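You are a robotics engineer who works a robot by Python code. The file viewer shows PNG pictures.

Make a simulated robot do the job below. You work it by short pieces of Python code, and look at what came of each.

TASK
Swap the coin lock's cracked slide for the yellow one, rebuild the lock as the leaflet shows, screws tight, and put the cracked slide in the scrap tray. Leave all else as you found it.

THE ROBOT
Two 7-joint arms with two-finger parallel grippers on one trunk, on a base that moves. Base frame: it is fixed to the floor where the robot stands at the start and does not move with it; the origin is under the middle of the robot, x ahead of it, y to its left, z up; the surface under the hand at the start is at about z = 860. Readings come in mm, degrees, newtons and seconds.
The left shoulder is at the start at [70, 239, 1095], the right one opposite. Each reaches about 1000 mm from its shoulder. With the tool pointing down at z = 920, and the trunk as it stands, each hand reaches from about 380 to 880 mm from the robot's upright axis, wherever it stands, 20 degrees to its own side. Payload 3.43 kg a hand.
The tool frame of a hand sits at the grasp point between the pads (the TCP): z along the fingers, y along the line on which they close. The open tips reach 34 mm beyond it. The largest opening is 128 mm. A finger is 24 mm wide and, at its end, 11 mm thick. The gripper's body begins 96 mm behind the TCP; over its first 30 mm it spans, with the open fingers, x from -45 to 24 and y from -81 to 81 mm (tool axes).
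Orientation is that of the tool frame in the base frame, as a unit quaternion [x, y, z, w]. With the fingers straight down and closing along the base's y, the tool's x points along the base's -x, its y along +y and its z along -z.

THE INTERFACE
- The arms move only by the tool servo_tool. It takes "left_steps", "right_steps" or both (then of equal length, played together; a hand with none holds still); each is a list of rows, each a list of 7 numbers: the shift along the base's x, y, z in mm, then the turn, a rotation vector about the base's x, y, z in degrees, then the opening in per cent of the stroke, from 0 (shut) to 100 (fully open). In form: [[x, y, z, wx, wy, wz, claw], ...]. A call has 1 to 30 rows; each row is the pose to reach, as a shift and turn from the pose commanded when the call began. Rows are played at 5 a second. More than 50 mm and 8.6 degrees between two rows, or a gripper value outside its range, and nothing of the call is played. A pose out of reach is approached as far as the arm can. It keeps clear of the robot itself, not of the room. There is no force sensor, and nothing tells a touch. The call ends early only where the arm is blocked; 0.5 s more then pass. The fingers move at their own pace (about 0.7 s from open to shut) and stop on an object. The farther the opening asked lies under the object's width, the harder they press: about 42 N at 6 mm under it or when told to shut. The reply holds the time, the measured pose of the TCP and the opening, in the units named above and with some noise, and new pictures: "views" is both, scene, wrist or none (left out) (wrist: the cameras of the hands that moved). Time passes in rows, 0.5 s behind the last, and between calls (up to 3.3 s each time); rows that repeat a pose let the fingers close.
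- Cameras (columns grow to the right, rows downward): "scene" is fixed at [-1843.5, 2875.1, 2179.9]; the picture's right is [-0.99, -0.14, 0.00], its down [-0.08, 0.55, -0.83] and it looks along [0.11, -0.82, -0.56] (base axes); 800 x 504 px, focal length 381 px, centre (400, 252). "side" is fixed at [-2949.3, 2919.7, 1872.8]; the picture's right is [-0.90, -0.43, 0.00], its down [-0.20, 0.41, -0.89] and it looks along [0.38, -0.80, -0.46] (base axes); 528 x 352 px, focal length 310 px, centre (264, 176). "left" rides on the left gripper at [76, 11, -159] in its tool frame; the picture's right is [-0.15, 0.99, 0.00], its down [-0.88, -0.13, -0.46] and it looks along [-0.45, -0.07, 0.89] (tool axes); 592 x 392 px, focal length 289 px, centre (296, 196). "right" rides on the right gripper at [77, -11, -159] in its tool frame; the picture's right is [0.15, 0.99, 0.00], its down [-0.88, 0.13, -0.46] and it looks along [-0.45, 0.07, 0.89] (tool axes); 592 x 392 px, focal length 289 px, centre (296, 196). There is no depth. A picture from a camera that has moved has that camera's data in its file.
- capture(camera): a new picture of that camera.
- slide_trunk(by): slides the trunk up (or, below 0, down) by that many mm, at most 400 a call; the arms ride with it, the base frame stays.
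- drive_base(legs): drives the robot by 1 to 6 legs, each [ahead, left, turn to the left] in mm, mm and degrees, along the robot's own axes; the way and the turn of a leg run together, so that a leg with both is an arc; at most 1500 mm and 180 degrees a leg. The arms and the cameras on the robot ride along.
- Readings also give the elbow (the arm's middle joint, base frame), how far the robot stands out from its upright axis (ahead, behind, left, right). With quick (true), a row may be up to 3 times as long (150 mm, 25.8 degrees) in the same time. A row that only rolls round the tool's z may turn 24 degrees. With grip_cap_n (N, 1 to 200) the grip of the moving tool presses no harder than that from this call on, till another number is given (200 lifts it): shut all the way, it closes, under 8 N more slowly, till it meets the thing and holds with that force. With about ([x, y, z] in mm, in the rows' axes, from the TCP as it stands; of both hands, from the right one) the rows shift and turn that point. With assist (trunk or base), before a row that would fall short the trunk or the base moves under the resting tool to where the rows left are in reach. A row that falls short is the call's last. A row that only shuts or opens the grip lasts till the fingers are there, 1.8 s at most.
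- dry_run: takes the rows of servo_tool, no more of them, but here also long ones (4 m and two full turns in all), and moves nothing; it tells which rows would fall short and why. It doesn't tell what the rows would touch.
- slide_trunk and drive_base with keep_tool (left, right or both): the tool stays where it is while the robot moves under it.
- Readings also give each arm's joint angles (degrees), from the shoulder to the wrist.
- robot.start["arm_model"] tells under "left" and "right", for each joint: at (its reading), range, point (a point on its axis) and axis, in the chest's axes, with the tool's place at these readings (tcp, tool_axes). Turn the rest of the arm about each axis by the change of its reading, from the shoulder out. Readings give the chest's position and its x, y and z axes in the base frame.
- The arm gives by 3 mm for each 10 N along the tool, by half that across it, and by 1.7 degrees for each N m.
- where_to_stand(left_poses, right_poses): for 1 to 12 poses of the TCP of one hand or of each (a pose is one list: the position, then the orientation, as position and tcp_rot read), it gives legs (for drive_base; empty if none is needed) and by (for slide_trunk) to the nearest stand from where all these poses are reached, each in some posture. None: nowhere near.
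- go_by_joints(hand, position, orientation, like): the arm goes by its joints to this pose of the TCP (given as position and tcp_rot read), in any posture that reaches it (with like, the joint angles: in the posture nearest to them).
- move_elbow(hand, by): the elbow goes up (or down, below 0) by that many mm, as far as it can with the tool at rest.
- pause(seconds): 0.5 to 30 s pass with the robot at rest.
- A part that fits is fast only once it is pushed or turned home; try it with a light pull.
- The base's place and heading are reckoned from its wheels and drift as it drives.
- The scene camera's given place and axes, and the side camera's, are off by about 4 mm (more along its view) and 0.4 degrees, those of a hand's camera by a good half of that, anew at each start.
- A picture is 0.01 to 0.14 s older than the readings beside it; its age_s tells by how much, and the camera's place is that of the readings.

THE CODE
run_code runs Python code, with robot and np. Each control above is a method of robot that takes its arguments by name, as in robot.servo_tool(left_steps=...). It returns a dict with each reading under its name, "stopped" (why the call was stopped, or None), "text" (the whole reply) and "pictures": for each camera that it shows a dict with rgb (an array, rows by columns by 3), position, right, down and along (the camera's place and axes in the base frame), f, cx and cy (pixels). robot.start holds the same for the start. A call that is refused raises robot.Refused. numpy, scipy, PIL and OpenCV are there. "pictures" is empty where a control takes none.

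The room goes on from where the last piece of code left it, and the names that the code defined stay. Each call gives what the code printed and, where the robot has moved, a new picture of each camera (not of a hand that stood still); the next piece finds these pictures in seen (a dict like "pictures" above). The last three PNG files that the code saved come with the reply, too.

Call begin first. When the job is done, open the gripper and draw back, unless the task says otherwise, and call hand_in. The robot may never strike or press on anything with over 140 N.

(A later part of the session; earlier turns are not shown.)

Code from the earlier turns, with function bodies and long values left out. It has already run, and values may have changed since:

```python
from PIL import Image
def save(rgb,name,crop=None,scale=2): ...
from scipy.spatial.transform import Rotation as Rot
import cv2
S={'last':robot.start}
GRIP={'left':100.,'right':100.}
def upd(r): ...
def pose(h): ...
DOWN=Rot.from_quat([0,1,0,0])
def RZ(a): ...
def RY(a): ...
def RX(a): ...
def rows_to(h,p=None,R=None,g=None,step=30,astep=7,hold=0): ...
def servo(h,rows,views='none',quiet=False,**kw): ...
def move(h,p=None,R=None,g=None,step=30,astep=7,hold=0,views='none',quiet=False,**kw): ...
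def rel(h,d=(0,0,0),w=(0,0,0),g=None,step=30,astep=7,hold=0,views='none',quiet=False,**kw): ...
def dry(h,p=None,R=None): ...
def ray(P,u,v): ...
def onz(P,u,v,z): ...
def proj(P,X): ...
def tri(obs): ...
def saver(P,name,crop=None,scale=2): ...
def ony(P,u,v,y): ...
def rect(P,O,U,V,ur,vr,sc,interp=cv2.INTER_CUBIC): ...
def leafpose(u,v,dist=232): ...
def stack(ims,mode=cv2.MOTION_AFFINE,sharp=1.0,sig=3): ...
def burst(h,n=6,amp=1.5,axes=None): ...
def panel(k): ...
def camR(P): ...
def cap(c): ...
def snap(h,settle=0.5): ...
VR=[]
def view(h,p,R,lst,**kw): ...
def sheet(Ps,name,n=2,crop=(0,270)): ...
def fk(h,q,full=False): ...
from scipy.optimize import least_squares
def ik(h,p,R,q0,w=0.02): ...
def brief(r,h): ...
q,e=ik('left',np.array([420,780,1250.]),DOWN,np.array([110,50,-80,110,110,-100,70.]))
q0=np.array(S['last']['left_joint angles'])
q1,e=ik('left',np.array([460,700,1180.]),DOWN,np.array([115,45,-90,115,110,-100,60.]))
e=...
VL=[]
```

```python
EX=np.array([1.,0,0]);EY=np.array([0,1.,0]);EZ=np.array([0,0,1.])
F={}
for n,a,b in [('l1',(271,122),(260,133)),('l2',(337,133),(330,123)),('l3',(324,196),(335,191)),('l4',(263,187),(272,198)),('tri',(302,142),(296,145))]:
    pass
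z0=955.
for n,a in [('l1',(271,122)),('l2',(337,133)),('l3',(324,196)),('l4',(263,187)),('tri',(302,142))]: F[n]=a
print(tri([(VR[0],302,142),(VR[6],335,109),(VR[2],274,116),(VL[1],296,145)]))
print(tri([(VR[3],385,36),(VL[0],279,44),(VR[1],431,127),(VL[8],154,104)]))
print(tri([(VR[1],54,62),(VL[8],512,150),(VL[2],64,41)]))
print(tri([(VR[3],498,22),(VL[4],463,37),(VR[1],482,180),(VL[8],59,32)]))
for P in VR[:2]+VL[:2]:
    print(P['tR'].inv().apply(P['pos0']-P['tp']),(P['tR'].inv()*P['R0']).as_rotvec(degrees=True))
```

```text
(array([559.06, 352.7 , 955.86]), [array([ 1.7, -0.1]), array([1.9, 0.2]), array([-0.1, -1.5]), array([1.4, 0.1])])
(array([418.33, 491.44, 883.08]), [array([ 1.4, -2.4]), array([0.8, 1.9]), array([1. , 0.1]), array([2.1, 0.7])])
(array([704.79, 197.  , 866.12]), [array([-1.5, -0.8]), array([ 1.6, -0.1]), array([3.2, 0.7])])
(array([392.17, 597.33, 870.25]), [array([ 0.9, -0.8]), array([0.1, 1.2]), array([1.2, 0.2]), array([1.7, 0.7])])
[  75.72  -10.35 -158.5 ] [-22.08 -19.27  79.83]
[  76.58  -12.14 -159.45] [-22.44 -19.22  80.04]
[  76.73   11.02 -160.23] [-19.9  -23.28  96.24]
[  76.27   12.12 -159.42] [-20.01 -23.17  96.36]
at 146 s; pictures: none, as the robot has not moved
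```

```python
MASK={}
for h,poly in {'right':[[(0,392),(0,270),(60,232),(148,158),(198,136),(212,140),(212,175),(158,245),(420,270),(376,198),(384,163),(400,163),(445,188),(540,285),(592,300),(592,392)]],
               'left':[[(0,392),(10,330),(62,285),(150,196),(194,164),(208,164),(216,195),(170,278),(436,246),(382,172),(382,138),(402,135),(445,158),(530,232),(592,245),(592,392)]]}.items():
    m=np.zeros((392,592),np.uint8);cv2.fillPoly(m,[np.array(poly[0])],255);MASK[h]=m
FE={'tri':(np.array([559,352.7,955.9]),13),'txt':(np.array([590,352.7,955.9]),14),'push':(np.array([577,352.7,955.9]),14),
    'lab1':(onz(VL[1],260,133,955.9),6),'lab2':(onz(VL[1],330,123,955.9),6),'lab3':(onz(VL[1],335,191,955.9),6),'lab4':(onz(VL[1],272,198,955.9),6),
    'h1':(onz(VL[0],248,50,883),7),'h2':(onz(VL[0],279,44,883),7),'h3':(onz(VL[0],310,39,883),7),
    'yc':(np.array([704.8,197,866.]),15),'mat':(np.array([392,597,864.]),12)}
def setcam(P,pos,R):
    M=R.as_matrix();P['position']=pos;P['right']=M[:,0];P['down']=M[:,1];P['along']=M[:,2]
def vis(P,X,r):
    for dx,dy in [(-1,-1),(1,-1),(1,1),(-1,1),(0,0)]:
        u,v=proj(P,X+[dx*r,dy*r,0])
        if not(2<u<590 and 2<v<390) or MASK[P['h']][int(v),int(u)]: return False
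    return True
def patch(P,X,r,sc=3):
    im=rect(P,X,EX,EY,(-r,r),(-r,r),sc).astype(np.float32)
    return im[...,1]*0.5+im[...,2]*0.5
def match(Ps,FE,srch=6):
    obs=[]
    for n,(X,r) in FE.items():
        ok=[i for i,P in enumerate(Ps) if vis(P,X,r)]
        if len(ok)<3: continue
        ref=min(ok,key=lambda i:np.linalg.norm(Ps[i]['position']-X)*(1+2*np.linalg.norm((Ps[i]['position']-X)[:2])/300))
        T=patch(Ps[ref],X,r)
        for i in ok:
            I=patch(Ps[i],X,r+srch)
            c=cv2.matchTemplate(I,T,cv2.TM_CCOEFF_NORMED);_,mx,_,(a,b)=cv2.minMaxLoc(c)
            if mx<0.8 or not(0<a<c.shape[1]-1 and 0<b<c.shape[0]-1): continue
            da=0.5*(c[b,a-1]-c[b,a+1])/(c[b,a-1]-2*c[b,a]+c[b,a+1]);db=0.5*(c[b-1,a]-c[b+1,a])/(c[b-1,a]-2*c[b,a]+c[b+1,a])
            Y=X+EX*((a+da)/3-srch)-EY*((b+db)/3-srch)
            obs.append((i,n,proj(Ps[i],Y)))
    return obs
ALL=VR+VL
MOUNT={h:(np.mean([P['tR'].inv().apply(P['pos0']-P['tp']) for P in ALL if P['h']==h],0),Rot.concatenate([P['tR'].inv()*P['R0'] for P in ALL if P['h']==h]).mean()) for h in('left','right')}
def basepose(P,mode):
    if mode=='cam': return P['pos0'],P['R0']
    m=MOUNT[P['h']];return P['tp']+P['tR'].apply(m[0]),P['tR']*m[1]
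def applycal(P,c,mode):
    p,R=basepose(P,mode);setcam(P,p+R.apply(c[:3]),R*Rot.from_rotvec(c[3:6],degrees=True))
def ba(Ps,obs,FE,mode,extra=False):
    names=sorted({o[1] for o in obs})
    def f(x):
        cal={'right':x[:8],'left':x[8:16]}
        for P in Ps: applycal(P,cal[P['h']],mode)
        X={n:x[16+3*k:19+3*k] for k,n in enumerate(names)}
        res=[]
        for i,n,uv in obs:
            q=proj(Ps[i],X[n])-[296,196];c=cal[Ps[i]['h']]
            if extra: q=q*(1+c[6]/100+c[7]/100*(q@q)/288.6**2)
            res.append(q+[296,196]-uv)
        return np.r_[np.ravel(res),x[:16]*0.02]
    x0=np.r_[np.zeros(16),np.ravel([FE[n][0] for n in names])]
    s=least_squares(f,x0,loss='soft_l1',f_scale=0.5);r=f(s.x)[:-16].reshape(-1,2)
    return s.x,names,r
for it in range(2):
    obs=match(ALL,FE)
    for mode in('tcp','cam'):
        x,names,r=ba(ALL,obs,FE,mode);print(mode,len(obs),np.sqrt((r**2).mean()),np.median(abs(r)),x[:6],x[8:14])
    for k,n in enumerate(names): FE[n]=(x[16+3*k:19+3*k],FE[n][1])
for n in FE: print(n,FE[n][0])
```

```text
tcp 180 0.7144468679614691 0.41924946343316094 [-1.64 -0.23 -3.72  0.06  0.33 -0.1 ] [ 1.01 -0.28 -0.71  0.02 -0.02 -0.1 ]
cam 180 0.6265144047172946 0.3858638565061909 [ 1.51  1.1  -1.99  0.35 -0.4   0.37] [0.11 0.31 0.68 0.16 0.05 0.59]
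tcp 181 0.7258901139586937 0.43097097157362896 [-1.82 -0.62 -3.64 -0.01  0.37 -0.08] [ 0.92 -0.17 -0.78  0.05  0.   -0.09]
cam 181 0.6227883060214284 0.4000926494197472 [ 1.45  1.05 -2.03  0.34 -0.39  0.39] [0.04 0.63 0.68 0.22 0.06 0.61]
tri [559.6  351.25 958.03]
txt [590.84 350.87 958.  ]
push [577.73 351.02 957.75]
lab1 [544.14 321.01 958.09]
lab2 [545.11 380.77 958.2 ]
lab3 [607.78 379.17 958.22]
lab4 [605.47 321.23 957.31]
h1 [417.17 457.53 879.16]
h2 [416.6  492.63 878.87]
h3 [419.85 528.4  879.06]
yc [698.82 196.41 868.2 ]
mat [392.95 600.65 860.98]
at 146 s; pictures: none, as the robot has not moved
```

```python
def basepose(P,mode):
    if mode=='cam': return P['pos0'],P['R0']
    m=MOUNT[P['h']];a,A=P['tp']+P['tR'].apply(m[0]),P['tR']*m[1]
    if mode=='tcp': return a,A
    w=mode
    return a*(1-w)+P['pos0']*w, Rot.from_rotvec((P['R0']*A.inv()).as_rotvec()*w)*A
for mode in('tcp',0.3,0.5,0.7,'cam'):
  for ex in (False,True):
    x,names,r=ba(ALL,obs,FE,mode,ex);print(mode,ex,round(np.sqrt((r**2).mean()),3),round(np.median(abs(r)),3),x[:8],x[8:16])
for i,P in enumerate(ALL):
    m=MOUNT[P['h']]
    rr=np.array([r[k] for k,o in enumerate(obs) if o[0]==i])
    print(i,P['h'],len(rr),rr.mean(0) if len(rr) else'',rr.std(0) if len(rr) else '',P['pos0']-(P['tp']+P['tR'].apply(m[0])),(P['R0']*(P['tR']*m[1]).inv()).as_rotvec(degrees=True))
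```

```text
tcp False 0.726 0.431 [-1.82 -0.62 -3.64 -0.01  0.37 -0.08 -0.   -0.  ] [ 0.92 -0.17 -0.78  0.05  0.   -0.09 -0.   -0.  ]
tcp True 0.684 0.374 [ -1.66   0.8  -13.73   0.26   0.3   -0.03   3.74   0.51] [ 1.01  0.3  -5.43  0.13 -0.04  0.01  1.51  0.6 ]
0.3 False 0.552 0.323 [-0.75  0.09 -3.03  0.13  0.14  0.   -0.   -0.  ] [ 0.54 -0.03 -0.34  0.06  0.04  0.08  0.    0.  ]
0.3 True 0.521 0.328 [ -0.61   1.2  -10.36   0.34   0.09   0.03   2.66   0.49] [ 0.56  0.08 -2.74  0.08  0.03  0.15  0.76  0.36]
0.5 False 0.489 0.276 [-0.09  0.48 -2.7   0.21 -0.01  0.09  0.    0.  ] [ 0.36  0.01 -0.13  0.07  0.06  0.21  0.    0.  ]
0.5 True 0.468 0.268 [ 0.02  1.49 -8.64  0.4  -0.04  0.1   2.09  0.51] [ 0.34 -0.   -1.5   0.07  0.06  0.27  0.44  0.2 ]
0.7 False 0.494 0.307 [ 0.5   0.81 -2.42  0.28 -0.15  0.2  -0.   -0.  ] [0.24 0.24 0.15 0.13 0.07 0.35 0.   0.  ]
0.7 True 0.482 0.279 [ 0.56  1.71 -7.13  0.45 -0.17  0.2   1.6   0.53] [ 0.18 -0.04  0.    0.07  0.07  0.4   0.04  0.05]
cam False 0.623 0.4 [ 1.45  1.05 -2.03  0.34 -0.39  0.39 -0.    0.  ] [ 0.04  0.63  0.68  0.22  0.06  0.61 -0.    0.  ]
cam True 0.617 0.332 [ 1.39  1.65 -4.58  0.44 -0.38  0.4   0.75  0.55] [-0.01 -0.2   2.98  0.05  0.07  0.62 -0.78 -0.18]
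0 right 7 [0.82 0.65] [0.11 0.1 ] [ 0.47  0.59 -0.75] [-0.18  0.1   0.11]
1 right 10 [-0.27  0.5 ] [0.23 0.26] [ 0.57 -1.12  0.2 ] [ 0.14  0.05 -0.07]
2 right 7 [-0.26 -0.18] [0.24 0.16] [0.76 2.28 1.64] [-0.14  0.09  0.04]
3 right 7 [-0.13 -0.42] [0.28 0.24] [ 0.79  0.93 -0.97] [ 0.01 -0.09  0.12]
4 right 7 [ 0.18 -0.15] [0.08 0.16] [-0.96  0.95  0.95] [-0.09 -0.07 -0.21]
5 right 9 [-0.04 -0.62] [0.24 0.19] [ 0.   -0.36 -1.18] [-0.13 -0.07  0.06]
6 right 8 [0.67 1.03] [0.29 0.24] [1.24 1.85 1.52] [ 0.04 -0.08 -0.05]
7 right 9 [ 0.31 -0.01] [0.2  0.09] [ 2.51  0.56 -0.29] [-0.21  0.08  0.09]
8 right 7 [-0.12 -0.01] [0.07 0.2 ] [ 0.76 -0.52 -1.85] [ 0.01 -0.03  0.01]
9 right 7 [-0.42 -0.14] [0.12 0.1 ] [1.17 1.21 0.7 ] [-0.11  0.1  -0.05]
10 right 7 [ 0.15 -0.78] [0.17 0.15] [ 0.83 -1.12  0.76] [0.01 0.09 0.03]
11 right 6 [-0.29 -0.44] [0.11 0.2 ] [1.45 1.47 0.43] [-0.14 -0.14 -0.1 ]
12 right 11 [-0.24  0.25] [0.18 0.29] [-2.51  1.52 -0.55] [ 0.   -0.12  0.05]
13 right 4 [0.38 0.98] [0.23 0.1 ] [-0.57  0.09 -0.45] [-0.15  0.02 -0.01]
14 left 4 [0.82 1.42] [0.27 0.19] [-0.73 -0.15  0.69] [-0.16  0.03  0.03]
15 left 7 [-0.22  0.4 ] [0.18 0.11] [-0.27  0.95 -0.11] [ 0.    0.02 -0.05]
16 left 9 [ 0.12 -0.52] [0.23 0.22] [-0.03 -0.21  1.1 ] [ 0.04  0.04 -0.01]
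17 left 7 [-1.43  0.12] [0.2  0.07] [0.88 0.68 0.03] [-0.01 -0.06  0.02]
18 left 8 [0.38 0.28] [0.51 0.16] [ 1.13 -1.    0.48] [-0.02  0.03 -0.05]
19 left 7 [ 1.49 -0.39] [0.56 0.19] [-0.4  -0.73 -0.15] [ 0.11 -0.16  0.01]
20 left 8 [-0.26 -0.68] [0.18 0.09] [ 0.2   0.79 -1.14] [-0.09 -0.11 -0.04]
21 left 6 [-0.04  0.06] [0.16 0.1 ] [ 0.25 -0.04  0.25] [ 0.09 -0.01  0.01]
22 left 10 [ 0.6  -0.51] [0.61 0.47] [-1.11  0.12 -1.01] [ 0.1  -0.01  0.  ]
23 left 9 [-0.56  1.1 ] [0.29 0.37] [ 0.92  0.06 -0.81] [-0.08 -0.07  0.08]
at 146 s; pictures: none, as the robot has not moved
```

```python
x,names,r=ba(ALL,obs,FE,0.55,False)
for k,n in enumerate(names): FE[n]=(x[16+3*k:19+3*k],FE[n][1])
CAL={'right':x[:6].copy(),'left':x[8:14].copy()}
# true mount (camera in tool frame)
MT={h:(MOUNT[h][0]+MOUNT[h][1].apply(CAL[h][:3]),MOUNT[h][1]*Rot.from_rotvec(CAL[h][3:],degrees=True)) for h in CAL}
print({h:MT[h][0] for h in MT})
CMD={h:pose(h) for h in('left','right')}
def servo(h,rows,views='none',quiet=False,**kw):
    r=upd(robot.servo_tool(**{h+'_steps':[[float(x) for x in a] for a in rows]},views=views,**kw))
    GRIP[h]=rows[-1][6]
    p,R=CMD[h];d=np.array(rows[-1][:3]);W=Rot.from_rotvec(rows[-1][3:6],degrees=True)
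    if 'about' in kw:
        a=np.array(kw['about']);d=d+a-W.apply(a)
    CMD[h]=(p+d,W*R)
    m,M=pose(h);e=m-CMD[h][0];ea=(M*CMD[h][1].inv()).as_rotvec(degrees=True)
    extra=[l for l in r['text'].split('\n') if (':' not in l or l.split(':')[0] not in robot.start) and 'joints allow' not in l]
    bad=np.linalg.norm(e)>6 or np.linalg.norm(ea)>2 or r['stopped'] or extra
    if not quiet or bad: print(h,'t',r['time_s'],'cmd',CMD[h][0],'err',e,ea,'w',r[h+'_width'],'J',r[h+'_joint angles'],r['stopped'] or '',extra or '','<<<<<' if bad else '')
    r['err']=e;r['bad']=bool(bad)
    return r
def rows_to(h,p=None,R=None,g=None,step=30,astep=7,hold=0):
    p0,R0=CMD[h]
    dp=np.zeros(3) if p is None else np.array(p,float)-p0
    w=np.zeros(3) if R is None else (R*R0.inv()).as_rotvec(degrees=True)
    n=int(max(1,np.ceil(np.linalg.norm(dp)/step),np.ceil(np.linalg.norm(w)/astep)))
    g=GRIP[h] if g is None else g
    rows=[list(dp*(i+1)/n)+list(w*(i+1)/n)+[g] for i in range(n)]
    return rows+[rows[-1]]*hold
def move(h,p=None,R=None,g=None,step=30,astep=7,hold=0,views='none',quiet=False,**kw):
    while True:
        rows=rows_to(h,p,R,g,step,astep,hold)
        if len(rows)<=30: return servo(h,rows,views,quiet,**kw)
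        r=servo(h,rows[:25],'none',True,**kw)
        if r['bad']: return r
def snap(h,settle=0.5):
    if settle: upd(robot.pause(seconds=settle))
    P=dict(cap(h)); P['tp'],P['tR']=pose(h); P['h']=h
    P['pos0']=np.array(P['position']);P['R0']=camR(P);P['cp'],P['cR']=CMD[h];P['w']=S['last'][h+'_width']
    applycal(P,CAL[h],0.55)
    return P
def toolpose(P):
    R=camR(P)*MT[P['h']][1].inv();return P['position']-R.apply(MT[P['h']][0]),R
def usecmd(P,off=np.zeros(3),offR=Rot.identity()):
    m=MT[P['h']];R=offR*P['cR'];setcam(P,P['cp']+off+R.apply(m[0]),R*m[1]);return P
move('left',[540,360,1060],RZ(-90)*DOWN,quiet=True);move('left',[570,350,1030],DOWN)
T=[snap('left')]
seq=[(1,0,0),(1,0,0),(-1,0,0),(-1,0,0),(0,1,0),(0,1,0),(0,-2,0),(0.3,0,0),(0.3,0,0),(0,0,10),(0,0,-10),(15,0,0),(-15,0,0),(0,10,0),(0,-10,0),(0,0,30),(0,0,-30)]
for d in seq:
    rel('left',d,quiet=True);T.append(snap('left'))
def visoff(P,Pref,X,r,srch=5):
    Tm=patch(Pref,X,r,4);I=patch(P,X,r+srch,4)
    c=cv2.matchTemplate(I,Tm,cv2.TM_CCOEFF_NORMED);_,mx,_,(a,b)=cv2.minMaxLoc(c)
    if not(0<a<c.shape[1]-1 and 0<b<c.shape[0]-1): return np.array([np.nan,np.nan,mx])
    da=0.5*(c[b,a-1]-c[b,a+1])/(c[b,a-1]-2*c[b,a]+c[b,a+1]);db=0.5*(c[b-1,a]-c[b+1,a])/(c[b-1,a]-2*c[b,a]+c[b+1,a])
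    return np.array([(a+da)/4-srch,-((b+db)/4-srch),mx])
for P,d in zip(T,[0]+seq):
    tp=toolpose(P)[0]
    a=visoff(usecmd(dict(P)),usecmd(dict(T[0])),np.array([575,351,958.]),22)
    print(d,'tcp-cmd',P['tp']-P['cp'],'cam-cmd',P['pos0']-P['cR'].apply(MOUNT['left'][0])-P['cp'],'vis',-a[:2])
```

```text
{'right': array([  76.87,  -10.98, -161.84]), 'left': array([  75.95,   11.49, -159.62])}
left t 152.4 cmd [ 570.  350. 1030.] err [-0.3 -0.5  0.4] [0.11 0.34 0.34] w 127.6 J [105.6, 22.0, -100.7, 102.4, 103.3, -82.4, 78.5]   
0 tcp-cmd [-0.2 -0.5  0.3] cam-cmd [1.51 0.63 1.46] vis [-0.01  0.  ]
(1, 0, 0) tcp-cmd [-0.3  1.   0.7] cam-cmd [-0.09  0.83  0.26] vis [-0.05 -0.02]
(1, 0, 0) tcp-cmd [ 0.2 -0.4  1. ] cam-cmd [ 0.71 -0.47  0.86] vis [-0.03 -0.05]
(-1, 0, 0) tcp-cmd [-0.3 -0.6  0.8] cam-cmd [0.71 0.13 1.16] vis [ 0.08 -0.3 ]
(-1, 0, 0) tcp-cmd [-0.1 -0.1 -0.2] cam-cmd [0.61 0.13 0.26] vis [-0.26  0.24]
(0, 1, 0) tcp-cmd [ 0.  -1.2 -0.2] cam-cmd [ 0.61 -0.97  0.36] vis [-0.17 -0.83]
(0, 1, 0) tcp-cmd [ 0.   0.3 -0.2] cam-cmd [2.11 0.93 1.06] vis [ 0.45 -0.33]
(0, -2, 0) tcp-cmd [-0.2 -0.3  1.2] cam-cmd [-0.19 -0.57  0.66] vis [-0.26 -0.61]
(0.3, 0, 0) tcp-cmd [ 0.8 -0.7  0.6] cam-cmd [ 1.11 -0.07  1.76] vis [ 0.42 -0.52]
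(0.3, 0, 0) tcp-cmd [ 0.5 -0.8  0.5] cam-cmd [ 0.81 -0.17  1.66] vis [ 0.16 -0.62]
(0, 0, 10) tcp-cmd [ 0.8 -1.   1.1] cam-cmd [ 0.01 -0.97  1.26] vis [-0.01 -0.69]
(0, 0, -10) tcp-cmd [-0.2 -0.4  0.4] cam-cmd [ 0.71 -0.67 -0.34] vis [ 0.15 -0.96]
(15, 0, 0) tcp-cmd [ 0.  -1.3  0.5] cam-cmd [ 0.21 -0.97  1.16] vis [-0.24 -1.23]
(-15, 0, 0) tcp-cmd [-2.4  0.2  0.7] cam-cmd [-0.49  0.23  2.16] vis [-1.09 -0.7 ]
(0, 10, 0) tcp-cmd [-1.6 -0.9  0.3] cam-cmd [ 0.21 -1.27  0.96] vis [-0.61 -0.55]
(0, -10, 0) tcp-cmd [-0.5 -0.7 -0.7] cam-cmd [-1.49  0.93  0.46] vis [-1.55 -0.09]
(0, 0, 30) tcp-cmd [-3.1  0.4 -0.3] cam-cmd [-2.69  0.23  0.66] vis [-2.98 -0.34]
(0, 0, -30) tcp-cmd [-2.3 -0.9  0.2] cam-cmd [-1.19  0.53  0.96] vis [-2.29  0.13]
at 171 s; pictures: scene, left, side
```

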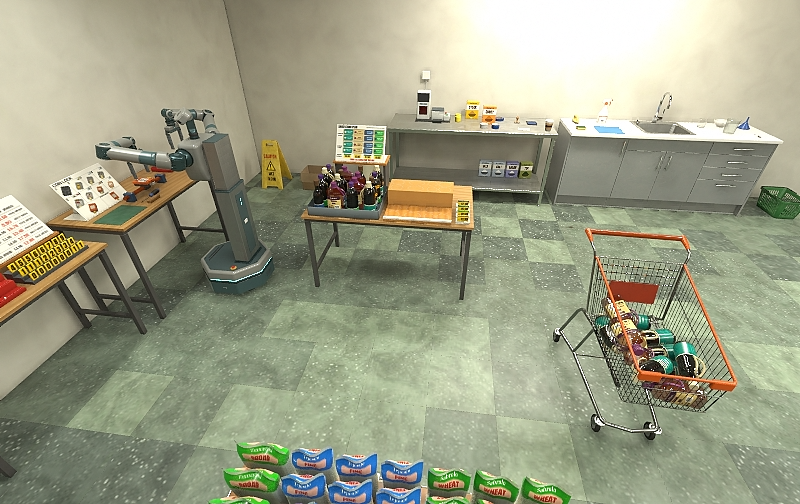

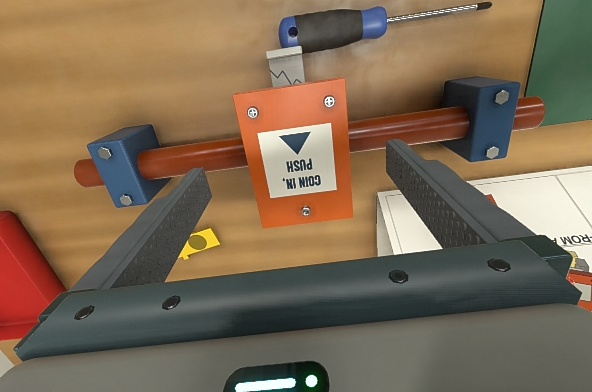

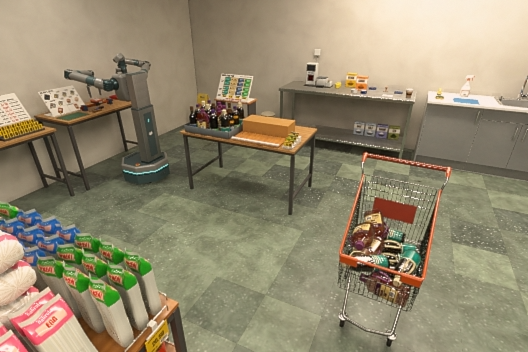

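```python
def rep(tag):
    P=snap('left');a=visoff(usecmd(dict(P)),usecmd(dict(T[0])),np.array([575,351,958.]),22,8)
    print(tag,'tcp-cmd',P['tp']-P['cp'],(P['tR']*P['cR'].inv()).as_rotvec(degrees=True),'vis',-a[:2],S['last']['left_joint angles'],S['last']['chest position'])
for i in range(3): upd(robot.pause(seconds=3));rep('pause')
for i in range(6): rel('left',quiet=True);rep('zero')
for i in range(3): servo('left',[[0,0,0,0,0,0,100]]*10,quiet=True);rep('zero10')
for i in range(5): servo('left',[[0,0,z,0,0,0,100] for z in (10,20,30,20,10,0,0)],quiet=True);rep('updown')
for i in range(4): servo('left',[[z,0,0,0,0,0,100] for z in (10,20,10,0,0)],quiet=True);rep('xx')
```

```text
pause tcp-cmd [-2.3 -0.9  0.4] [-0.    0.34  0.23] vis [-2.25  0.17] [106.0, 22.0, -101.1, 102.8, 103.6, -82.0, 78.6] [5.7, 300.1, 1201.5]
pause tcp-cmd [-2.4 -0.9  0.4] [-0.    0.34  0.23] vis [-2.25  0.16] [106.0, 22.0, -101.1, 102.8, 103.6, -82.0, 78.6] [5.7, 300.1, 1201.5]
pause tcp-cmd [-2.4 -0.9  0.4] [-0.    0.34  0.23] vis [-2.26  0.16] [106.0, 22.0, -101.1, 102.8, 103.6, -82.0, 78.6] [5.7, 300.1, 1201.5]
zero tcp-cmd [-2.4 -0.9  0.4] [-0.    0.34  0.23] vis [-2.25  0.16] [106.0, 22.0, -101.1, 102.8, 103.6, -82.0, 78.6] [5.7, 300.1, 1201.5]
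zero tcp-cmd [-2.4 -0.9  0.4] [-0.    0.34  0.23] vis [-2.25  0.16] [106.0, 22.0, -101.1, 102.8, 103.6, -82.0, 78.6] [5.7, 300.1, 1201.5]
zero tcp-cmd [-2.3 -0.9  0.3] [-0.    0.34  0.23] vis [-2.25  0.17] [106.0, 22.0, -101.1, 102.8, 103.6, -82.0, 78.6] [5.7, 300.1, 1201.5]
zero tcp-cmd [-2.4 -0.9  0.3] [-0.    0.34  0.23] vis [-2.26  0.18] [106.0, 22.0, -101.1, 102.8, 103.6, -82.0, 78.6] [5.7, 300.1, 1201.5]
zero tcp-cmd [-2.4 -0.9  0.3] [-0.    0.34  0.23] vis [-2.26  0.17] [106.0, 22.0, -101.1, 102.8, 103.6, -82.0, 78.6] [5.7, 300.1, 1201.5]
zero tcp-cmd [-2.4 -0.9  0.3] [-0.    0.34  0.23] vis [-2.26  0.17] [106.0, 22.0, -101.1, 102.8, 103.6, -82.0, 78.6] [5.7, 300.1, 1201.5]
zero10 tcp-cmd [-2.4 -0.9  0.3] [-0.    0.34  0.23] vis [-2.27  0.16] [106.0, 22.0, -101.1, 102.8, 103.6, -82.0, 78.6] [5.7, 300.1, 1201.5]
zero10 tcp-cmd [-2.4 -0.9  0.3] [-0.    0.34  0.23] vis [-2.27  0.17] [106.0, 22.0, -101.1, 102.8, 103.6, -82.0, 78.6] [5.7, 300.1, 1201.5]
zero10 tcp-cmd [-2.4 -0.9  0.3] [-0.    0.34  0.23] vis [-2.27  0.17] [106.0, 22.0, -101.1, 102.8, 103.6, -82.0, 78.6] [5.7, 300.1, 1201.5]
updown tcp-cmd [-1.1  0.   1. ] [-0.    0.23  0.46] vis [-0.42 -0.06] [105.5, 22.0, -100.5, 102.4, 103.3, -82.5, 78.4] [5.7, 300.1, 1201.5]
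updown tcp-cmd [-0.8  0.9  0.7] [-0.    0.46  0.23] vis [-0.67  0.11] [106.1, 22.0, -101.1, 102.4, 103.7, -82.1, 78.2] [5.8, 300.3, 1198.7]
updown tcp-cmd [-0.3 -0.4  0.6] [-0.    0.46  0.23] vis [-1.1   0.32] [105.6, 22.1, -100.5, 102.5, 103.4, -82.5, 78.4] [5.8, 300.3, 1198.7]
updown tcp-cmd [-0.3  0.2 -0.5] [-0.    0.46  0.23] vis [-0.09  0.16] [105.7, 22.0, -100.7, 102.3, 103.4, -82.3, 78.3] [5.0, 299.7, 1201.0]
updown tcp-cmd [-1.1 -0.4  0.2] [-0.    0.46  0.23] vis [-1.25  0.24] [105.9, 22.0, -101.3, 102.5, 103.6, -81.9, 78.3] [5.0, 299.7, 1200.9]
xx tcp-cmd [-2.4  0.2  0.7] [-0.    0.23  0.23] vis [-1.37 -0.56] [105.7, 21.9, -100.8, 102.5, 103.5, -82.3, 78.5] [4.9, 299.7, 1200.9]
xx tcp-cmd [-1.4  1.   0.4] [-0.    0.23  0.23] vis [0.05 0.46] [105.4, 22.1, -100.4, 102.3, 103.2, -82.6, 78.3] [4.9, 299.7, 1200.9]
xx tcp-cmd [-1.8  1.1  0.7] [-0.11  0.23  0.23] vis [-0.25  0.54] [105.9, 22.0, -101.0, 102.4, 103.6, -82.2, 78.2] [6.1, 301.2, 1199.4]
xx tcp-cmd [-0.7  2.3 -0.9] [-0.    0.23  0.23] vis [-1.37  0.72] [105.6, 22.1, -100.6, 102.6, 103.3, -82.5, 78.4] [6.1, 301.2, 1199.4]
at 212 s; pictures: scene, side
```

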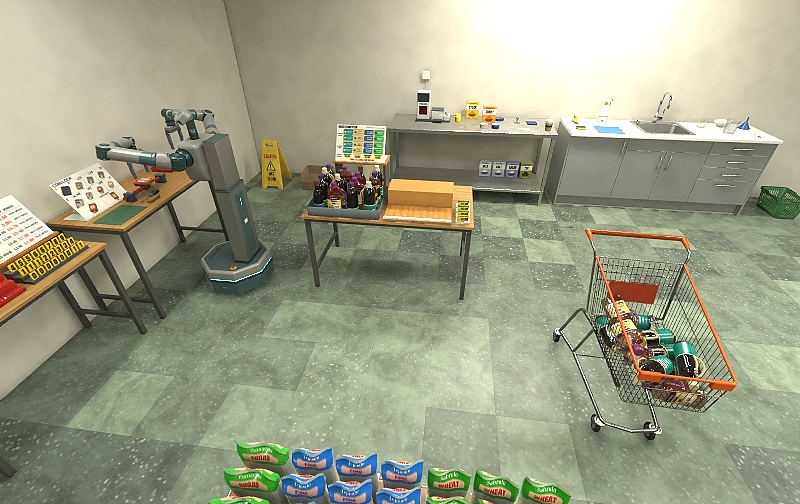

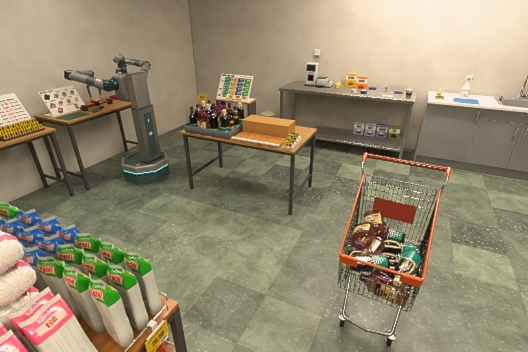

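```python
for P in ALL: applycal(P,CAL[P['h']],0.55)
def top(P,c,z,rx,ry,sc,grid=10,mark=None,im=None):
    # picture with +x up, +y left
    O=np.array([c[0],c[1],z])
    if im is None: im=rect(P,O,-EY,EX,(-ry,ry),(-rx,rx),sc)
    im=im.copy()
    if grid:
        for x in np.arange(np.ceil((c[0]-rx)/grid)*grid,c[0]+rx,grid):
            v=int(round((c[0]+rx-x)*sc));cv2.line(im,(0,v),(8,v),(0,255,255),1);cv2.putText(im,'%d'%x,(10,v+4),0,0.38,(0,255,255),1)
            for y in np.arange(np.ceil((c[1]-ry)/grid)*grid,c[1]+ry,grid):
                cv2.circle(im,(int(round((c[1]+ry-y)*sc)),v),1,(0,255,255),-1)
        for y in np.arange(np.ceil((c[1]-ry)/grid)*grid,c[1]+ry,grid):
            u=int(round((c[1]+ry-y)*sc));cv2.line(im,(u,0),(u,8),(0,255,255),1);cv2.putText(im,'%d'%y,(u-12,20),0,0.38,(0,255,255),1)
    for m in (mark or []):
        cv2.drawMarker(im,(int(round((c[1]+ry-m[1])*sc)),int(round((c[0]+rx-m[0])*sc))),(255,0,255),cv2.MARKER_CROSS,12,1)
    return im
def out(name,*rows):
    rs=[np.hstack([np.pad(a,((0,max(b.shape[0] for b in r)-a.shape[0]),(0,4),(0,0))) for a in r]) for r in rows]
    W=max(r.shape[1] for r in rs)
    Image.fromarray(np.vstack([np.pad(r,((0,4),(0,W-r.shape[1]),(0,0))) for r in rs]).astype(np.uint8)).save(name)
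out('a.png',[top(VR[3],(478,440),872,30,120,5.5)],[top(VL[6],(478,440),872,30,120,5.5)],[top(VL[8],(478,440),872,30,120,5.5)])
out('b.png',[top(VL[1],(560,351),958,85,50,5),top(VL[9],(560,351),958,85,50,5),top(VL[3],(560,351),958,85,50,5)])
print(tri([(VR[3],418,108),(VL[6],572,55),(VL[8],156,13),(VR[2],340,244)]))
```

```text
(array([479.65, 550.84, 865.96]), [array([0.2, 0.9]), array([-1. , -1.8]), array([-1.3,  0.5]), array([-1.2, -0.1])])
at 212 s; pictures: a.png, b.png
```

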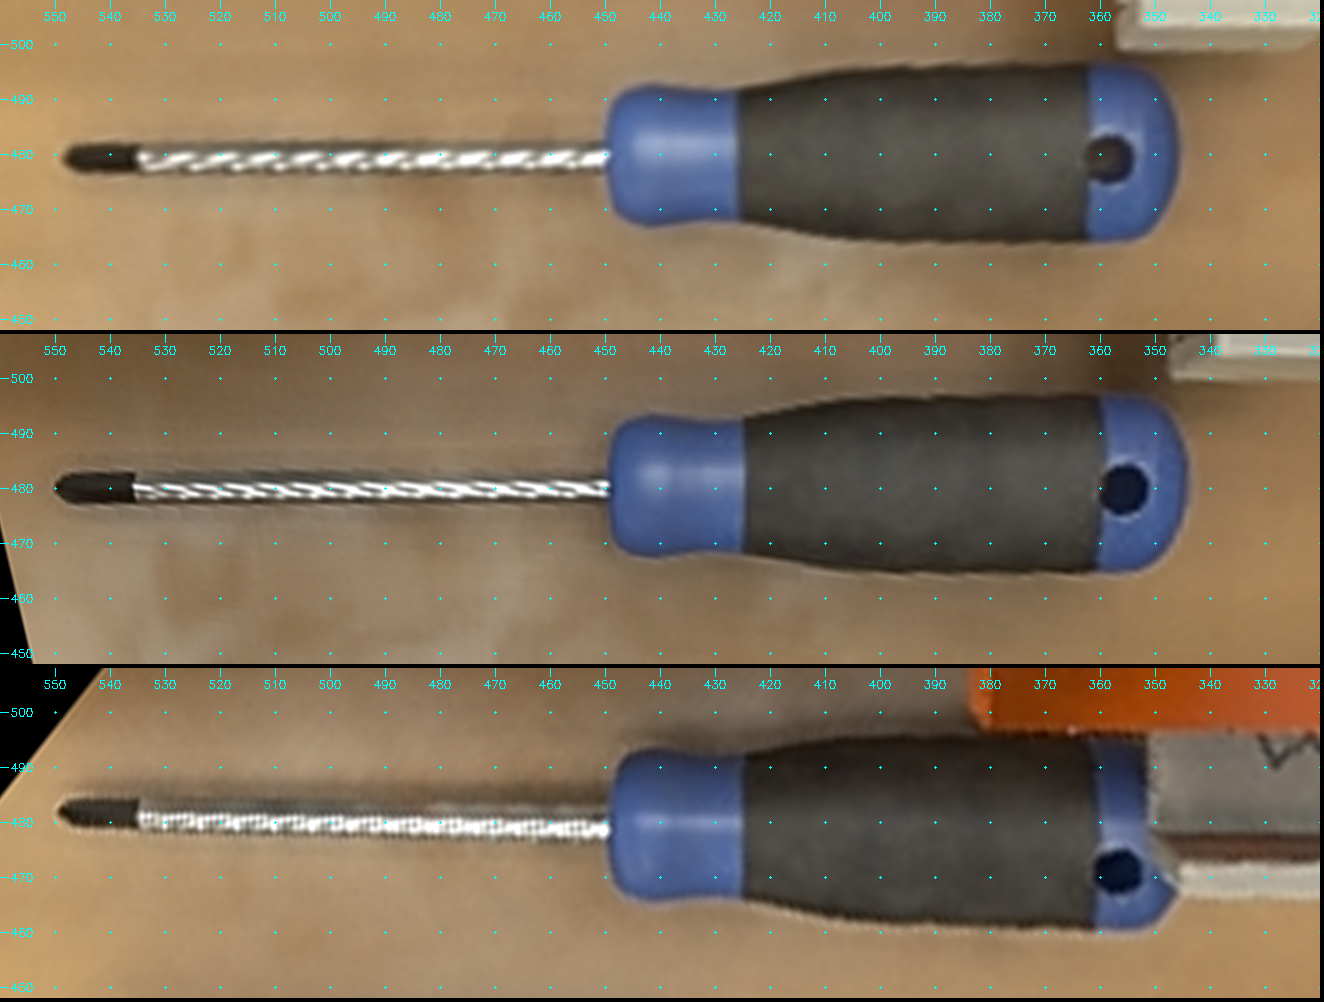

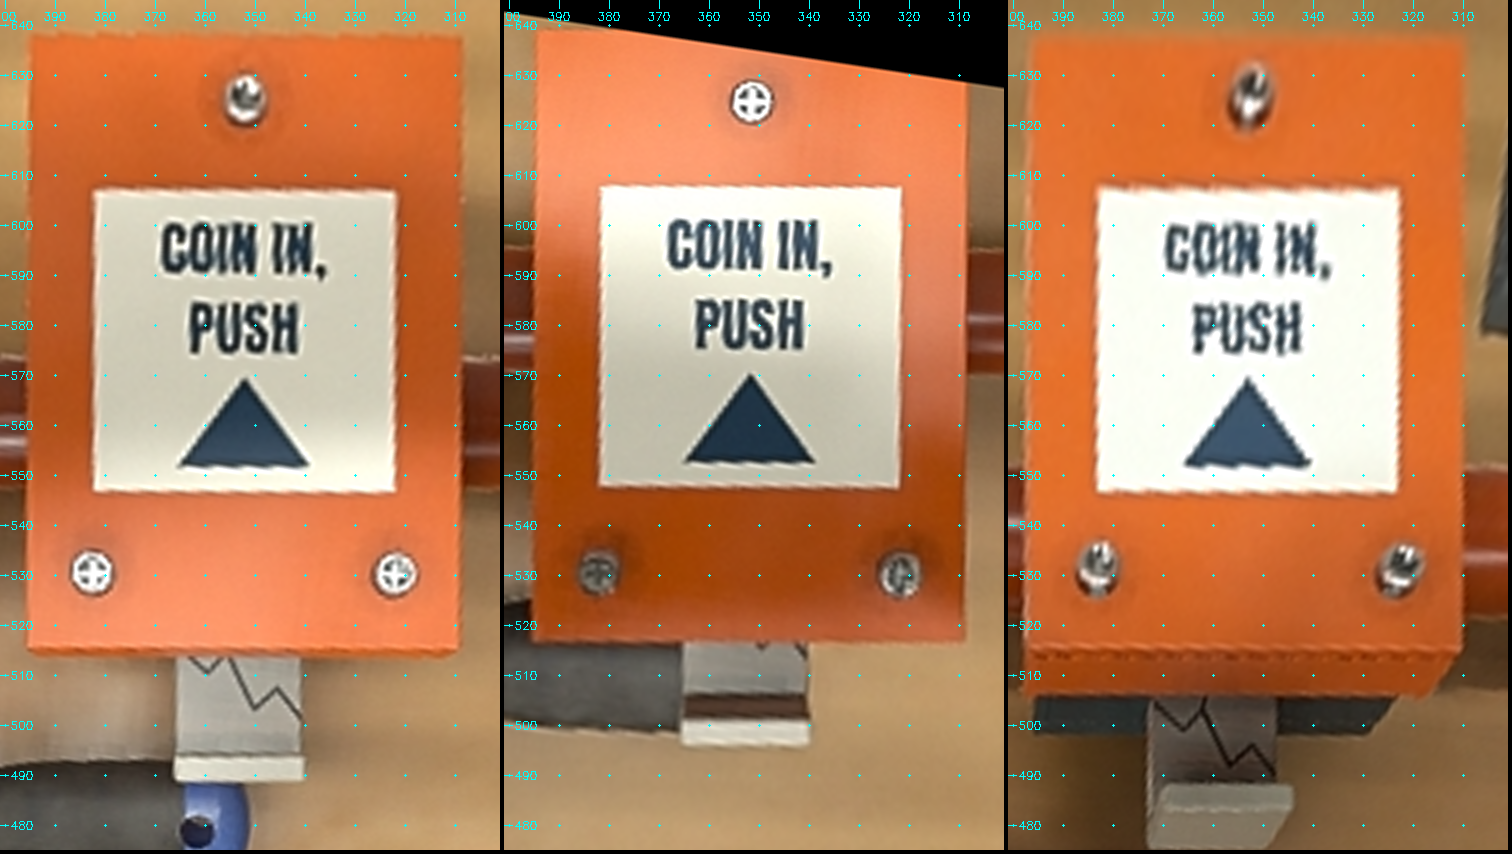

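```python
def toolcam(h):
    P={'f':288.6,'cx':296.,'cy':196.};setcam(P,MT[h][0],MT[h][1]);return P
TC={h:toolcam(h) for h in MT}
def zoom(P,c,r,sc,marks=(),lines=(),rgb=None):
    rgb=np.asarray(P['rgb']) if rgb is None else rgb
    rx,ry=(r,r) if np.isscalar(r) else r
    M=np.array([[1/sc,0,c[0]-rx-0.5+0.5/sc],[0,1/sc,c[1]-ry-0.5+0.5/sc]])
    im=cv2.warpAffine(rgb.astype(np.uint8),M,(int(2*rx*sc),int(2*ry*sc)),flags=cv2.INTER_CUBIC+cv2.WARP_INVERSE_MAP)
    t=lambda m:(int(round((m[0]-c[0]+rx)*sc-0.5)),int(round((m[1]-c[1]+ry)*sc-0.5)))
    for m in marks: cv2.drawMarker(im,t(m),(255,0,255),cv2.MARKER_CROSS,9,1)
    for a,b in lines: cv2.line(im,t(a),t(b),(0,255,0),1,cv2.LINE_AA)
    st=10 if rx<=60 else 20
    for u in range(int(np.ceil((c[0]-rx)/st)*st),int(c[0]+rx),st):
        a=t((u,0))[0];cv2.line(im,(a,0),(a,6),(0,255,255),1);cv2.putText(im,str(u),(a-11,17),0,0.36,(0,255,255),1)
    for v in range(int(np.ceil((c[1]-ry)/st)*st),int(c[1]+ry),st):
        a=t((0,v))[1];cv2.line(im,(0,a),(6,a),(0,255,255),1);cv2.putText(im,str(v),(8,a+4),0,0.36,(0,255,255),1)
    return im
def fingerlines(h,w):
    L=[]
    for s in(-1,1):
        c=[proj(TC[h],np.array(p)) for p in[(12,s*w/2,-20),(12,s*w/2,34),(-12,s*w/2,34),(-12,s*w/2,-20)]]
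        L+=[(c[0],c[1]),(c[1],c[2]),(c[2],c[3]),(c[1],proj(TC[h],np.array((12,s*(w/2+11),34))))]
    return L
move('left',[620,560,1080],DOWN,quiet=True)
ims=[];FG={}
for g in (100,40,10,0):
    rel('left',g=g,hold=4,quiet=True);P=snap('left');FG[g]=P;print(g,P['w'])
    ims.append(zoom(P,(296,185),(120,60),3.3 ,lines=fingerlines('left',P['w'])))
out('a.png',ims[:2],ims[2:])
```

```text
100 127.6
40 51.8
10 12.6
0 0.0
at 222 s; pictures: scene, left, side, a.png
```

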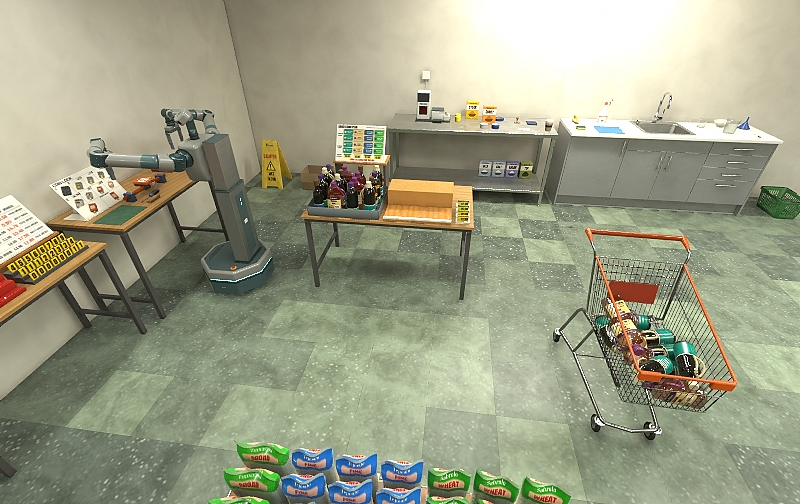

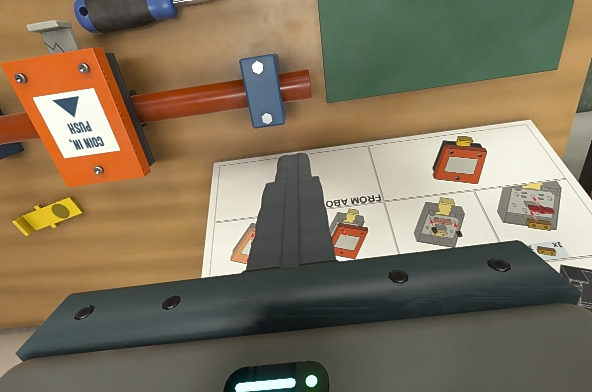

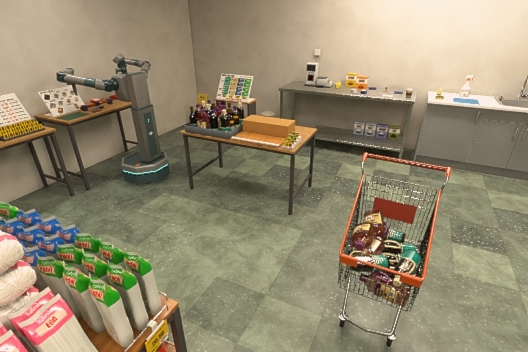

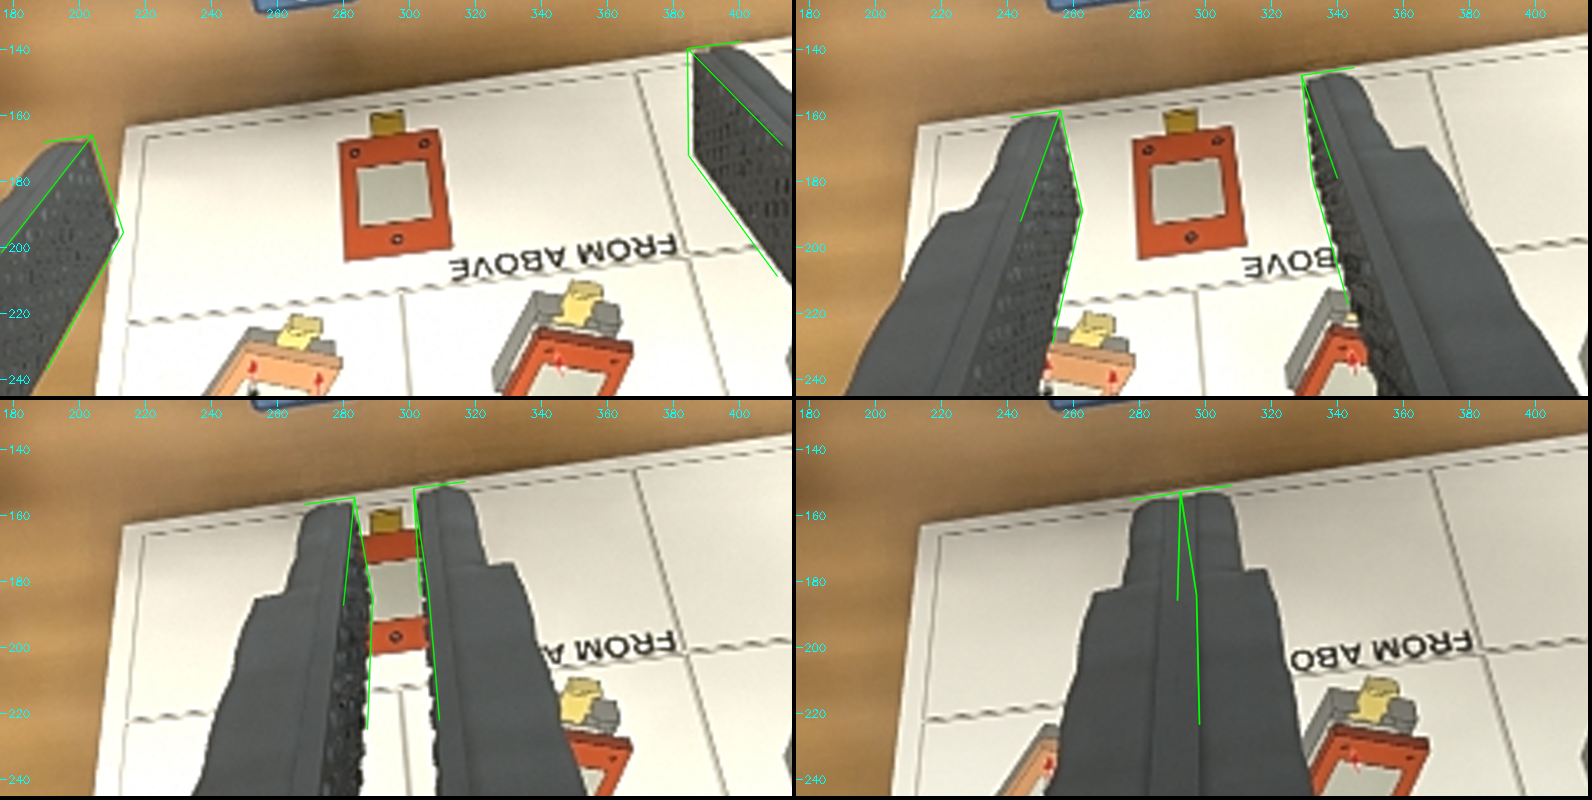

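```python
Y90=RZ(-90)*DOWN
move('left',[480,432,1050],Y90,g=38)
move('left',[480,432,945],Y90)
P=snap('left');tp,tR=toolpose(P);print(tp)
out('a.png',[top(P,(480,440),873,45,120,5,mark=[tp])],[zoom(P,(296,140),(200,120),3,lines=fingerlines('left',P['w']))])
```

```text
left t 224.8 cmd [ 480.  432. 1050.] err [0.1 1.8 1.1] [ 0.4  -0.08  0.24] w 48.4 J [105.6, 35.8, -93.9, 123.4, 103.1, -87.8, -3.1]   
left t 226.2 cmd [480. 432. 945.] err [ 0.8  1.  -0.5] [0.32 0.   0.16] w 48.4 J [96.7, 35.4, -100.5, 124.8, 90.6, -81.9, -1.1]   
[480.13 433.79 945.68]
at 227 s; pictures: scene, left, side, a.png
```

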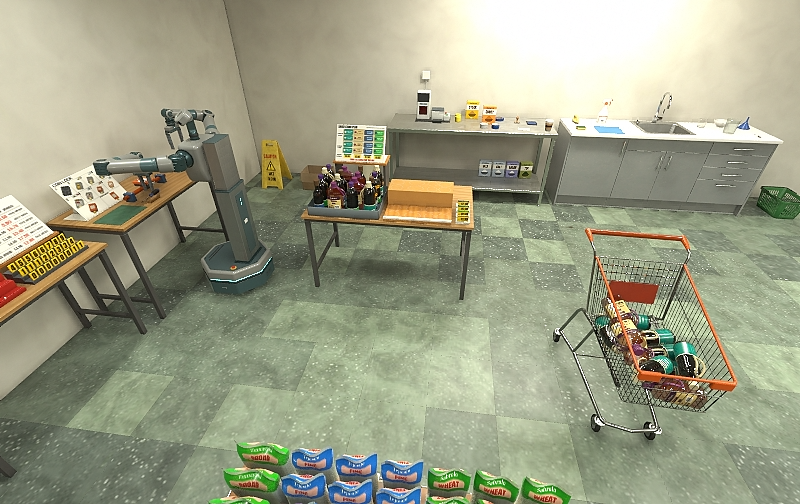

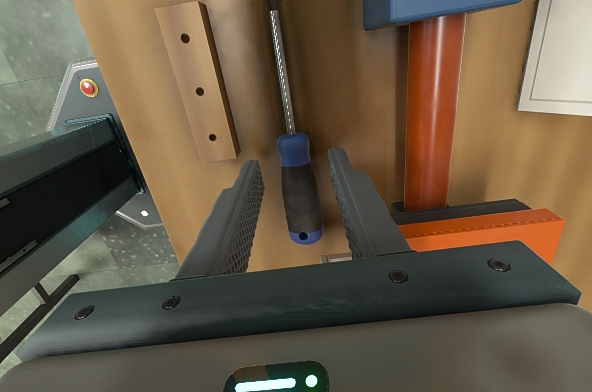

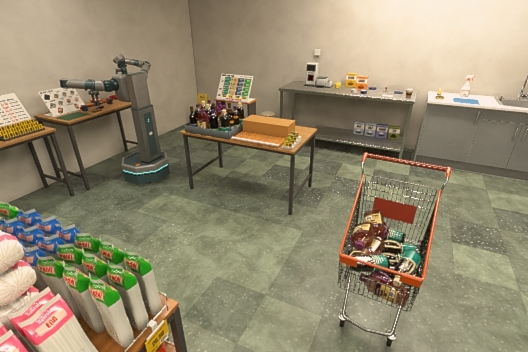

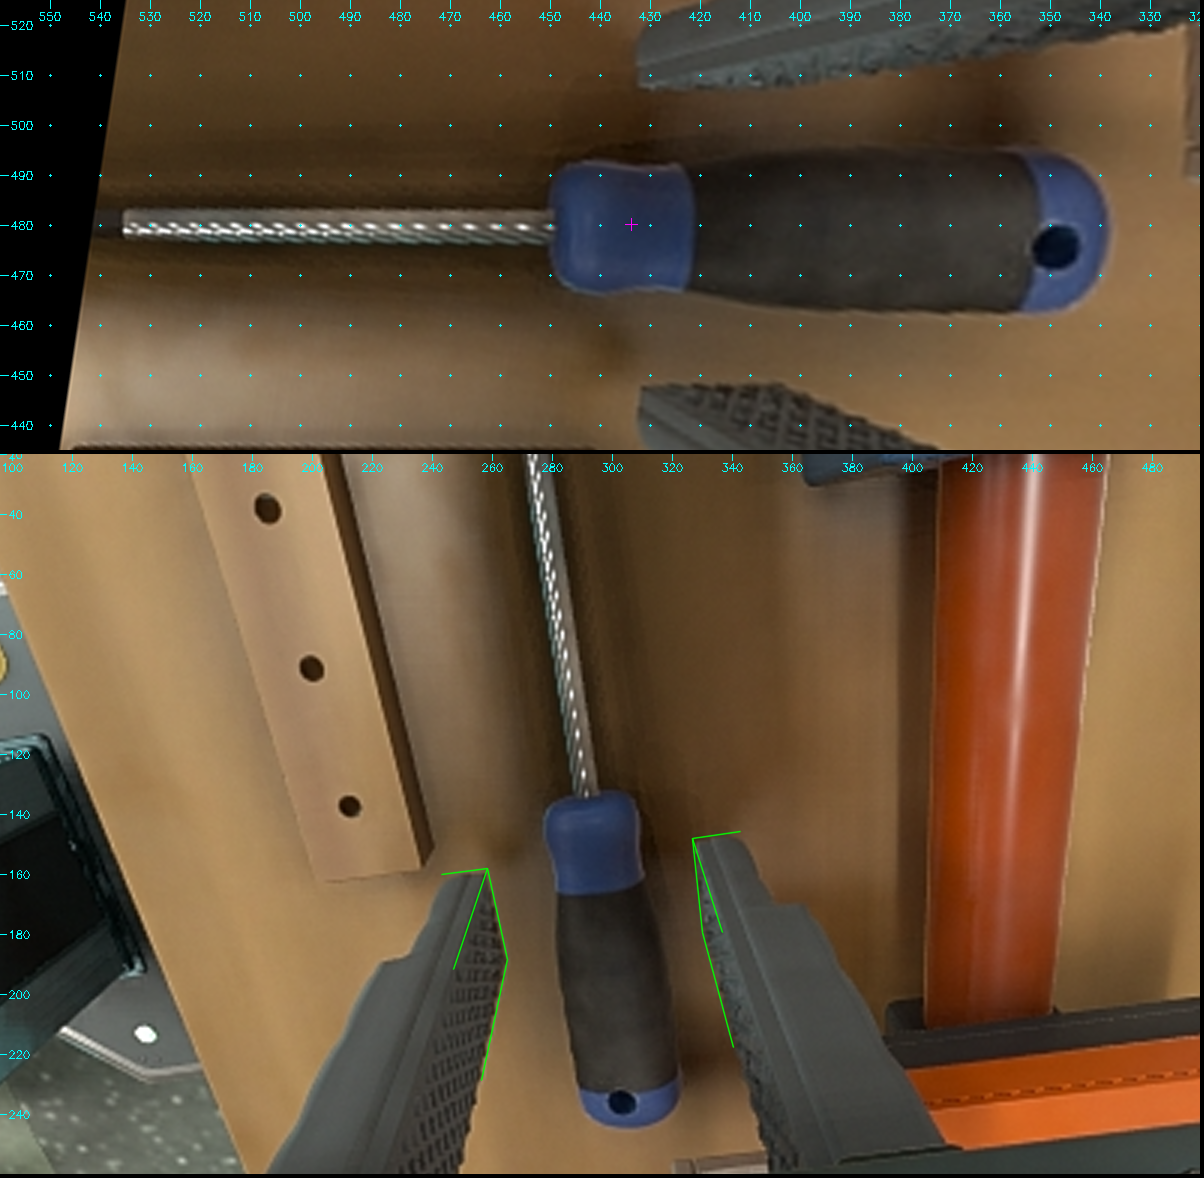

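```python
move('left',[479.8,431,897.5],Y90,step=15,hold=1)
rel('left',g=0,hold=3)
P0=snap('left')
SD_PICK=CMD['left']
move('left',[479.8,431,960],step=10)
move('left',[450,431,1060],step=25)
P=snap('left')
out('a.png',[zoom(P0,(296,130),(100,130),3),zoom(P,(296,130),(100,130),3)])
```

```text
left t 228.2 cmd [479.8 431.  897.5] err [ 0.6  1.  -0.6] [ 0.4  -0.08  0.08] w 48.4 J [91.9, 34.9, -102.9, 124.0, 84.4, -79.7, -0.5]   
left t 229.4 cmd [479.8 431.  897.5] err [ 1.4  1.9 -0.4] [0.4  0.08 0.08] w 27.0 J [91.9, 35.0, -102.9, 124.0, 84.6, -79.8, -0.6]   
left t 231.7 cmd [479.8 431.  960. ] err [-2.2 -0.2 -0.6] [ 0.65  0.16 -0.  ] w 26.9 J [98.1, 35.3, -99.5, 125.1, 92.6, -82.8, -1.1]   
left t 233.3 cmd [ 450.  431. 1060.] err [-0.3 -1.3  2. ] [ 0.57  0.08 -0.  ] w 26.9 J [107.7, 35.7, -92.7, 127.6, 106.0, -87.8, 1.2]
at 234 s; pictures: scene, left, side, a.png
```

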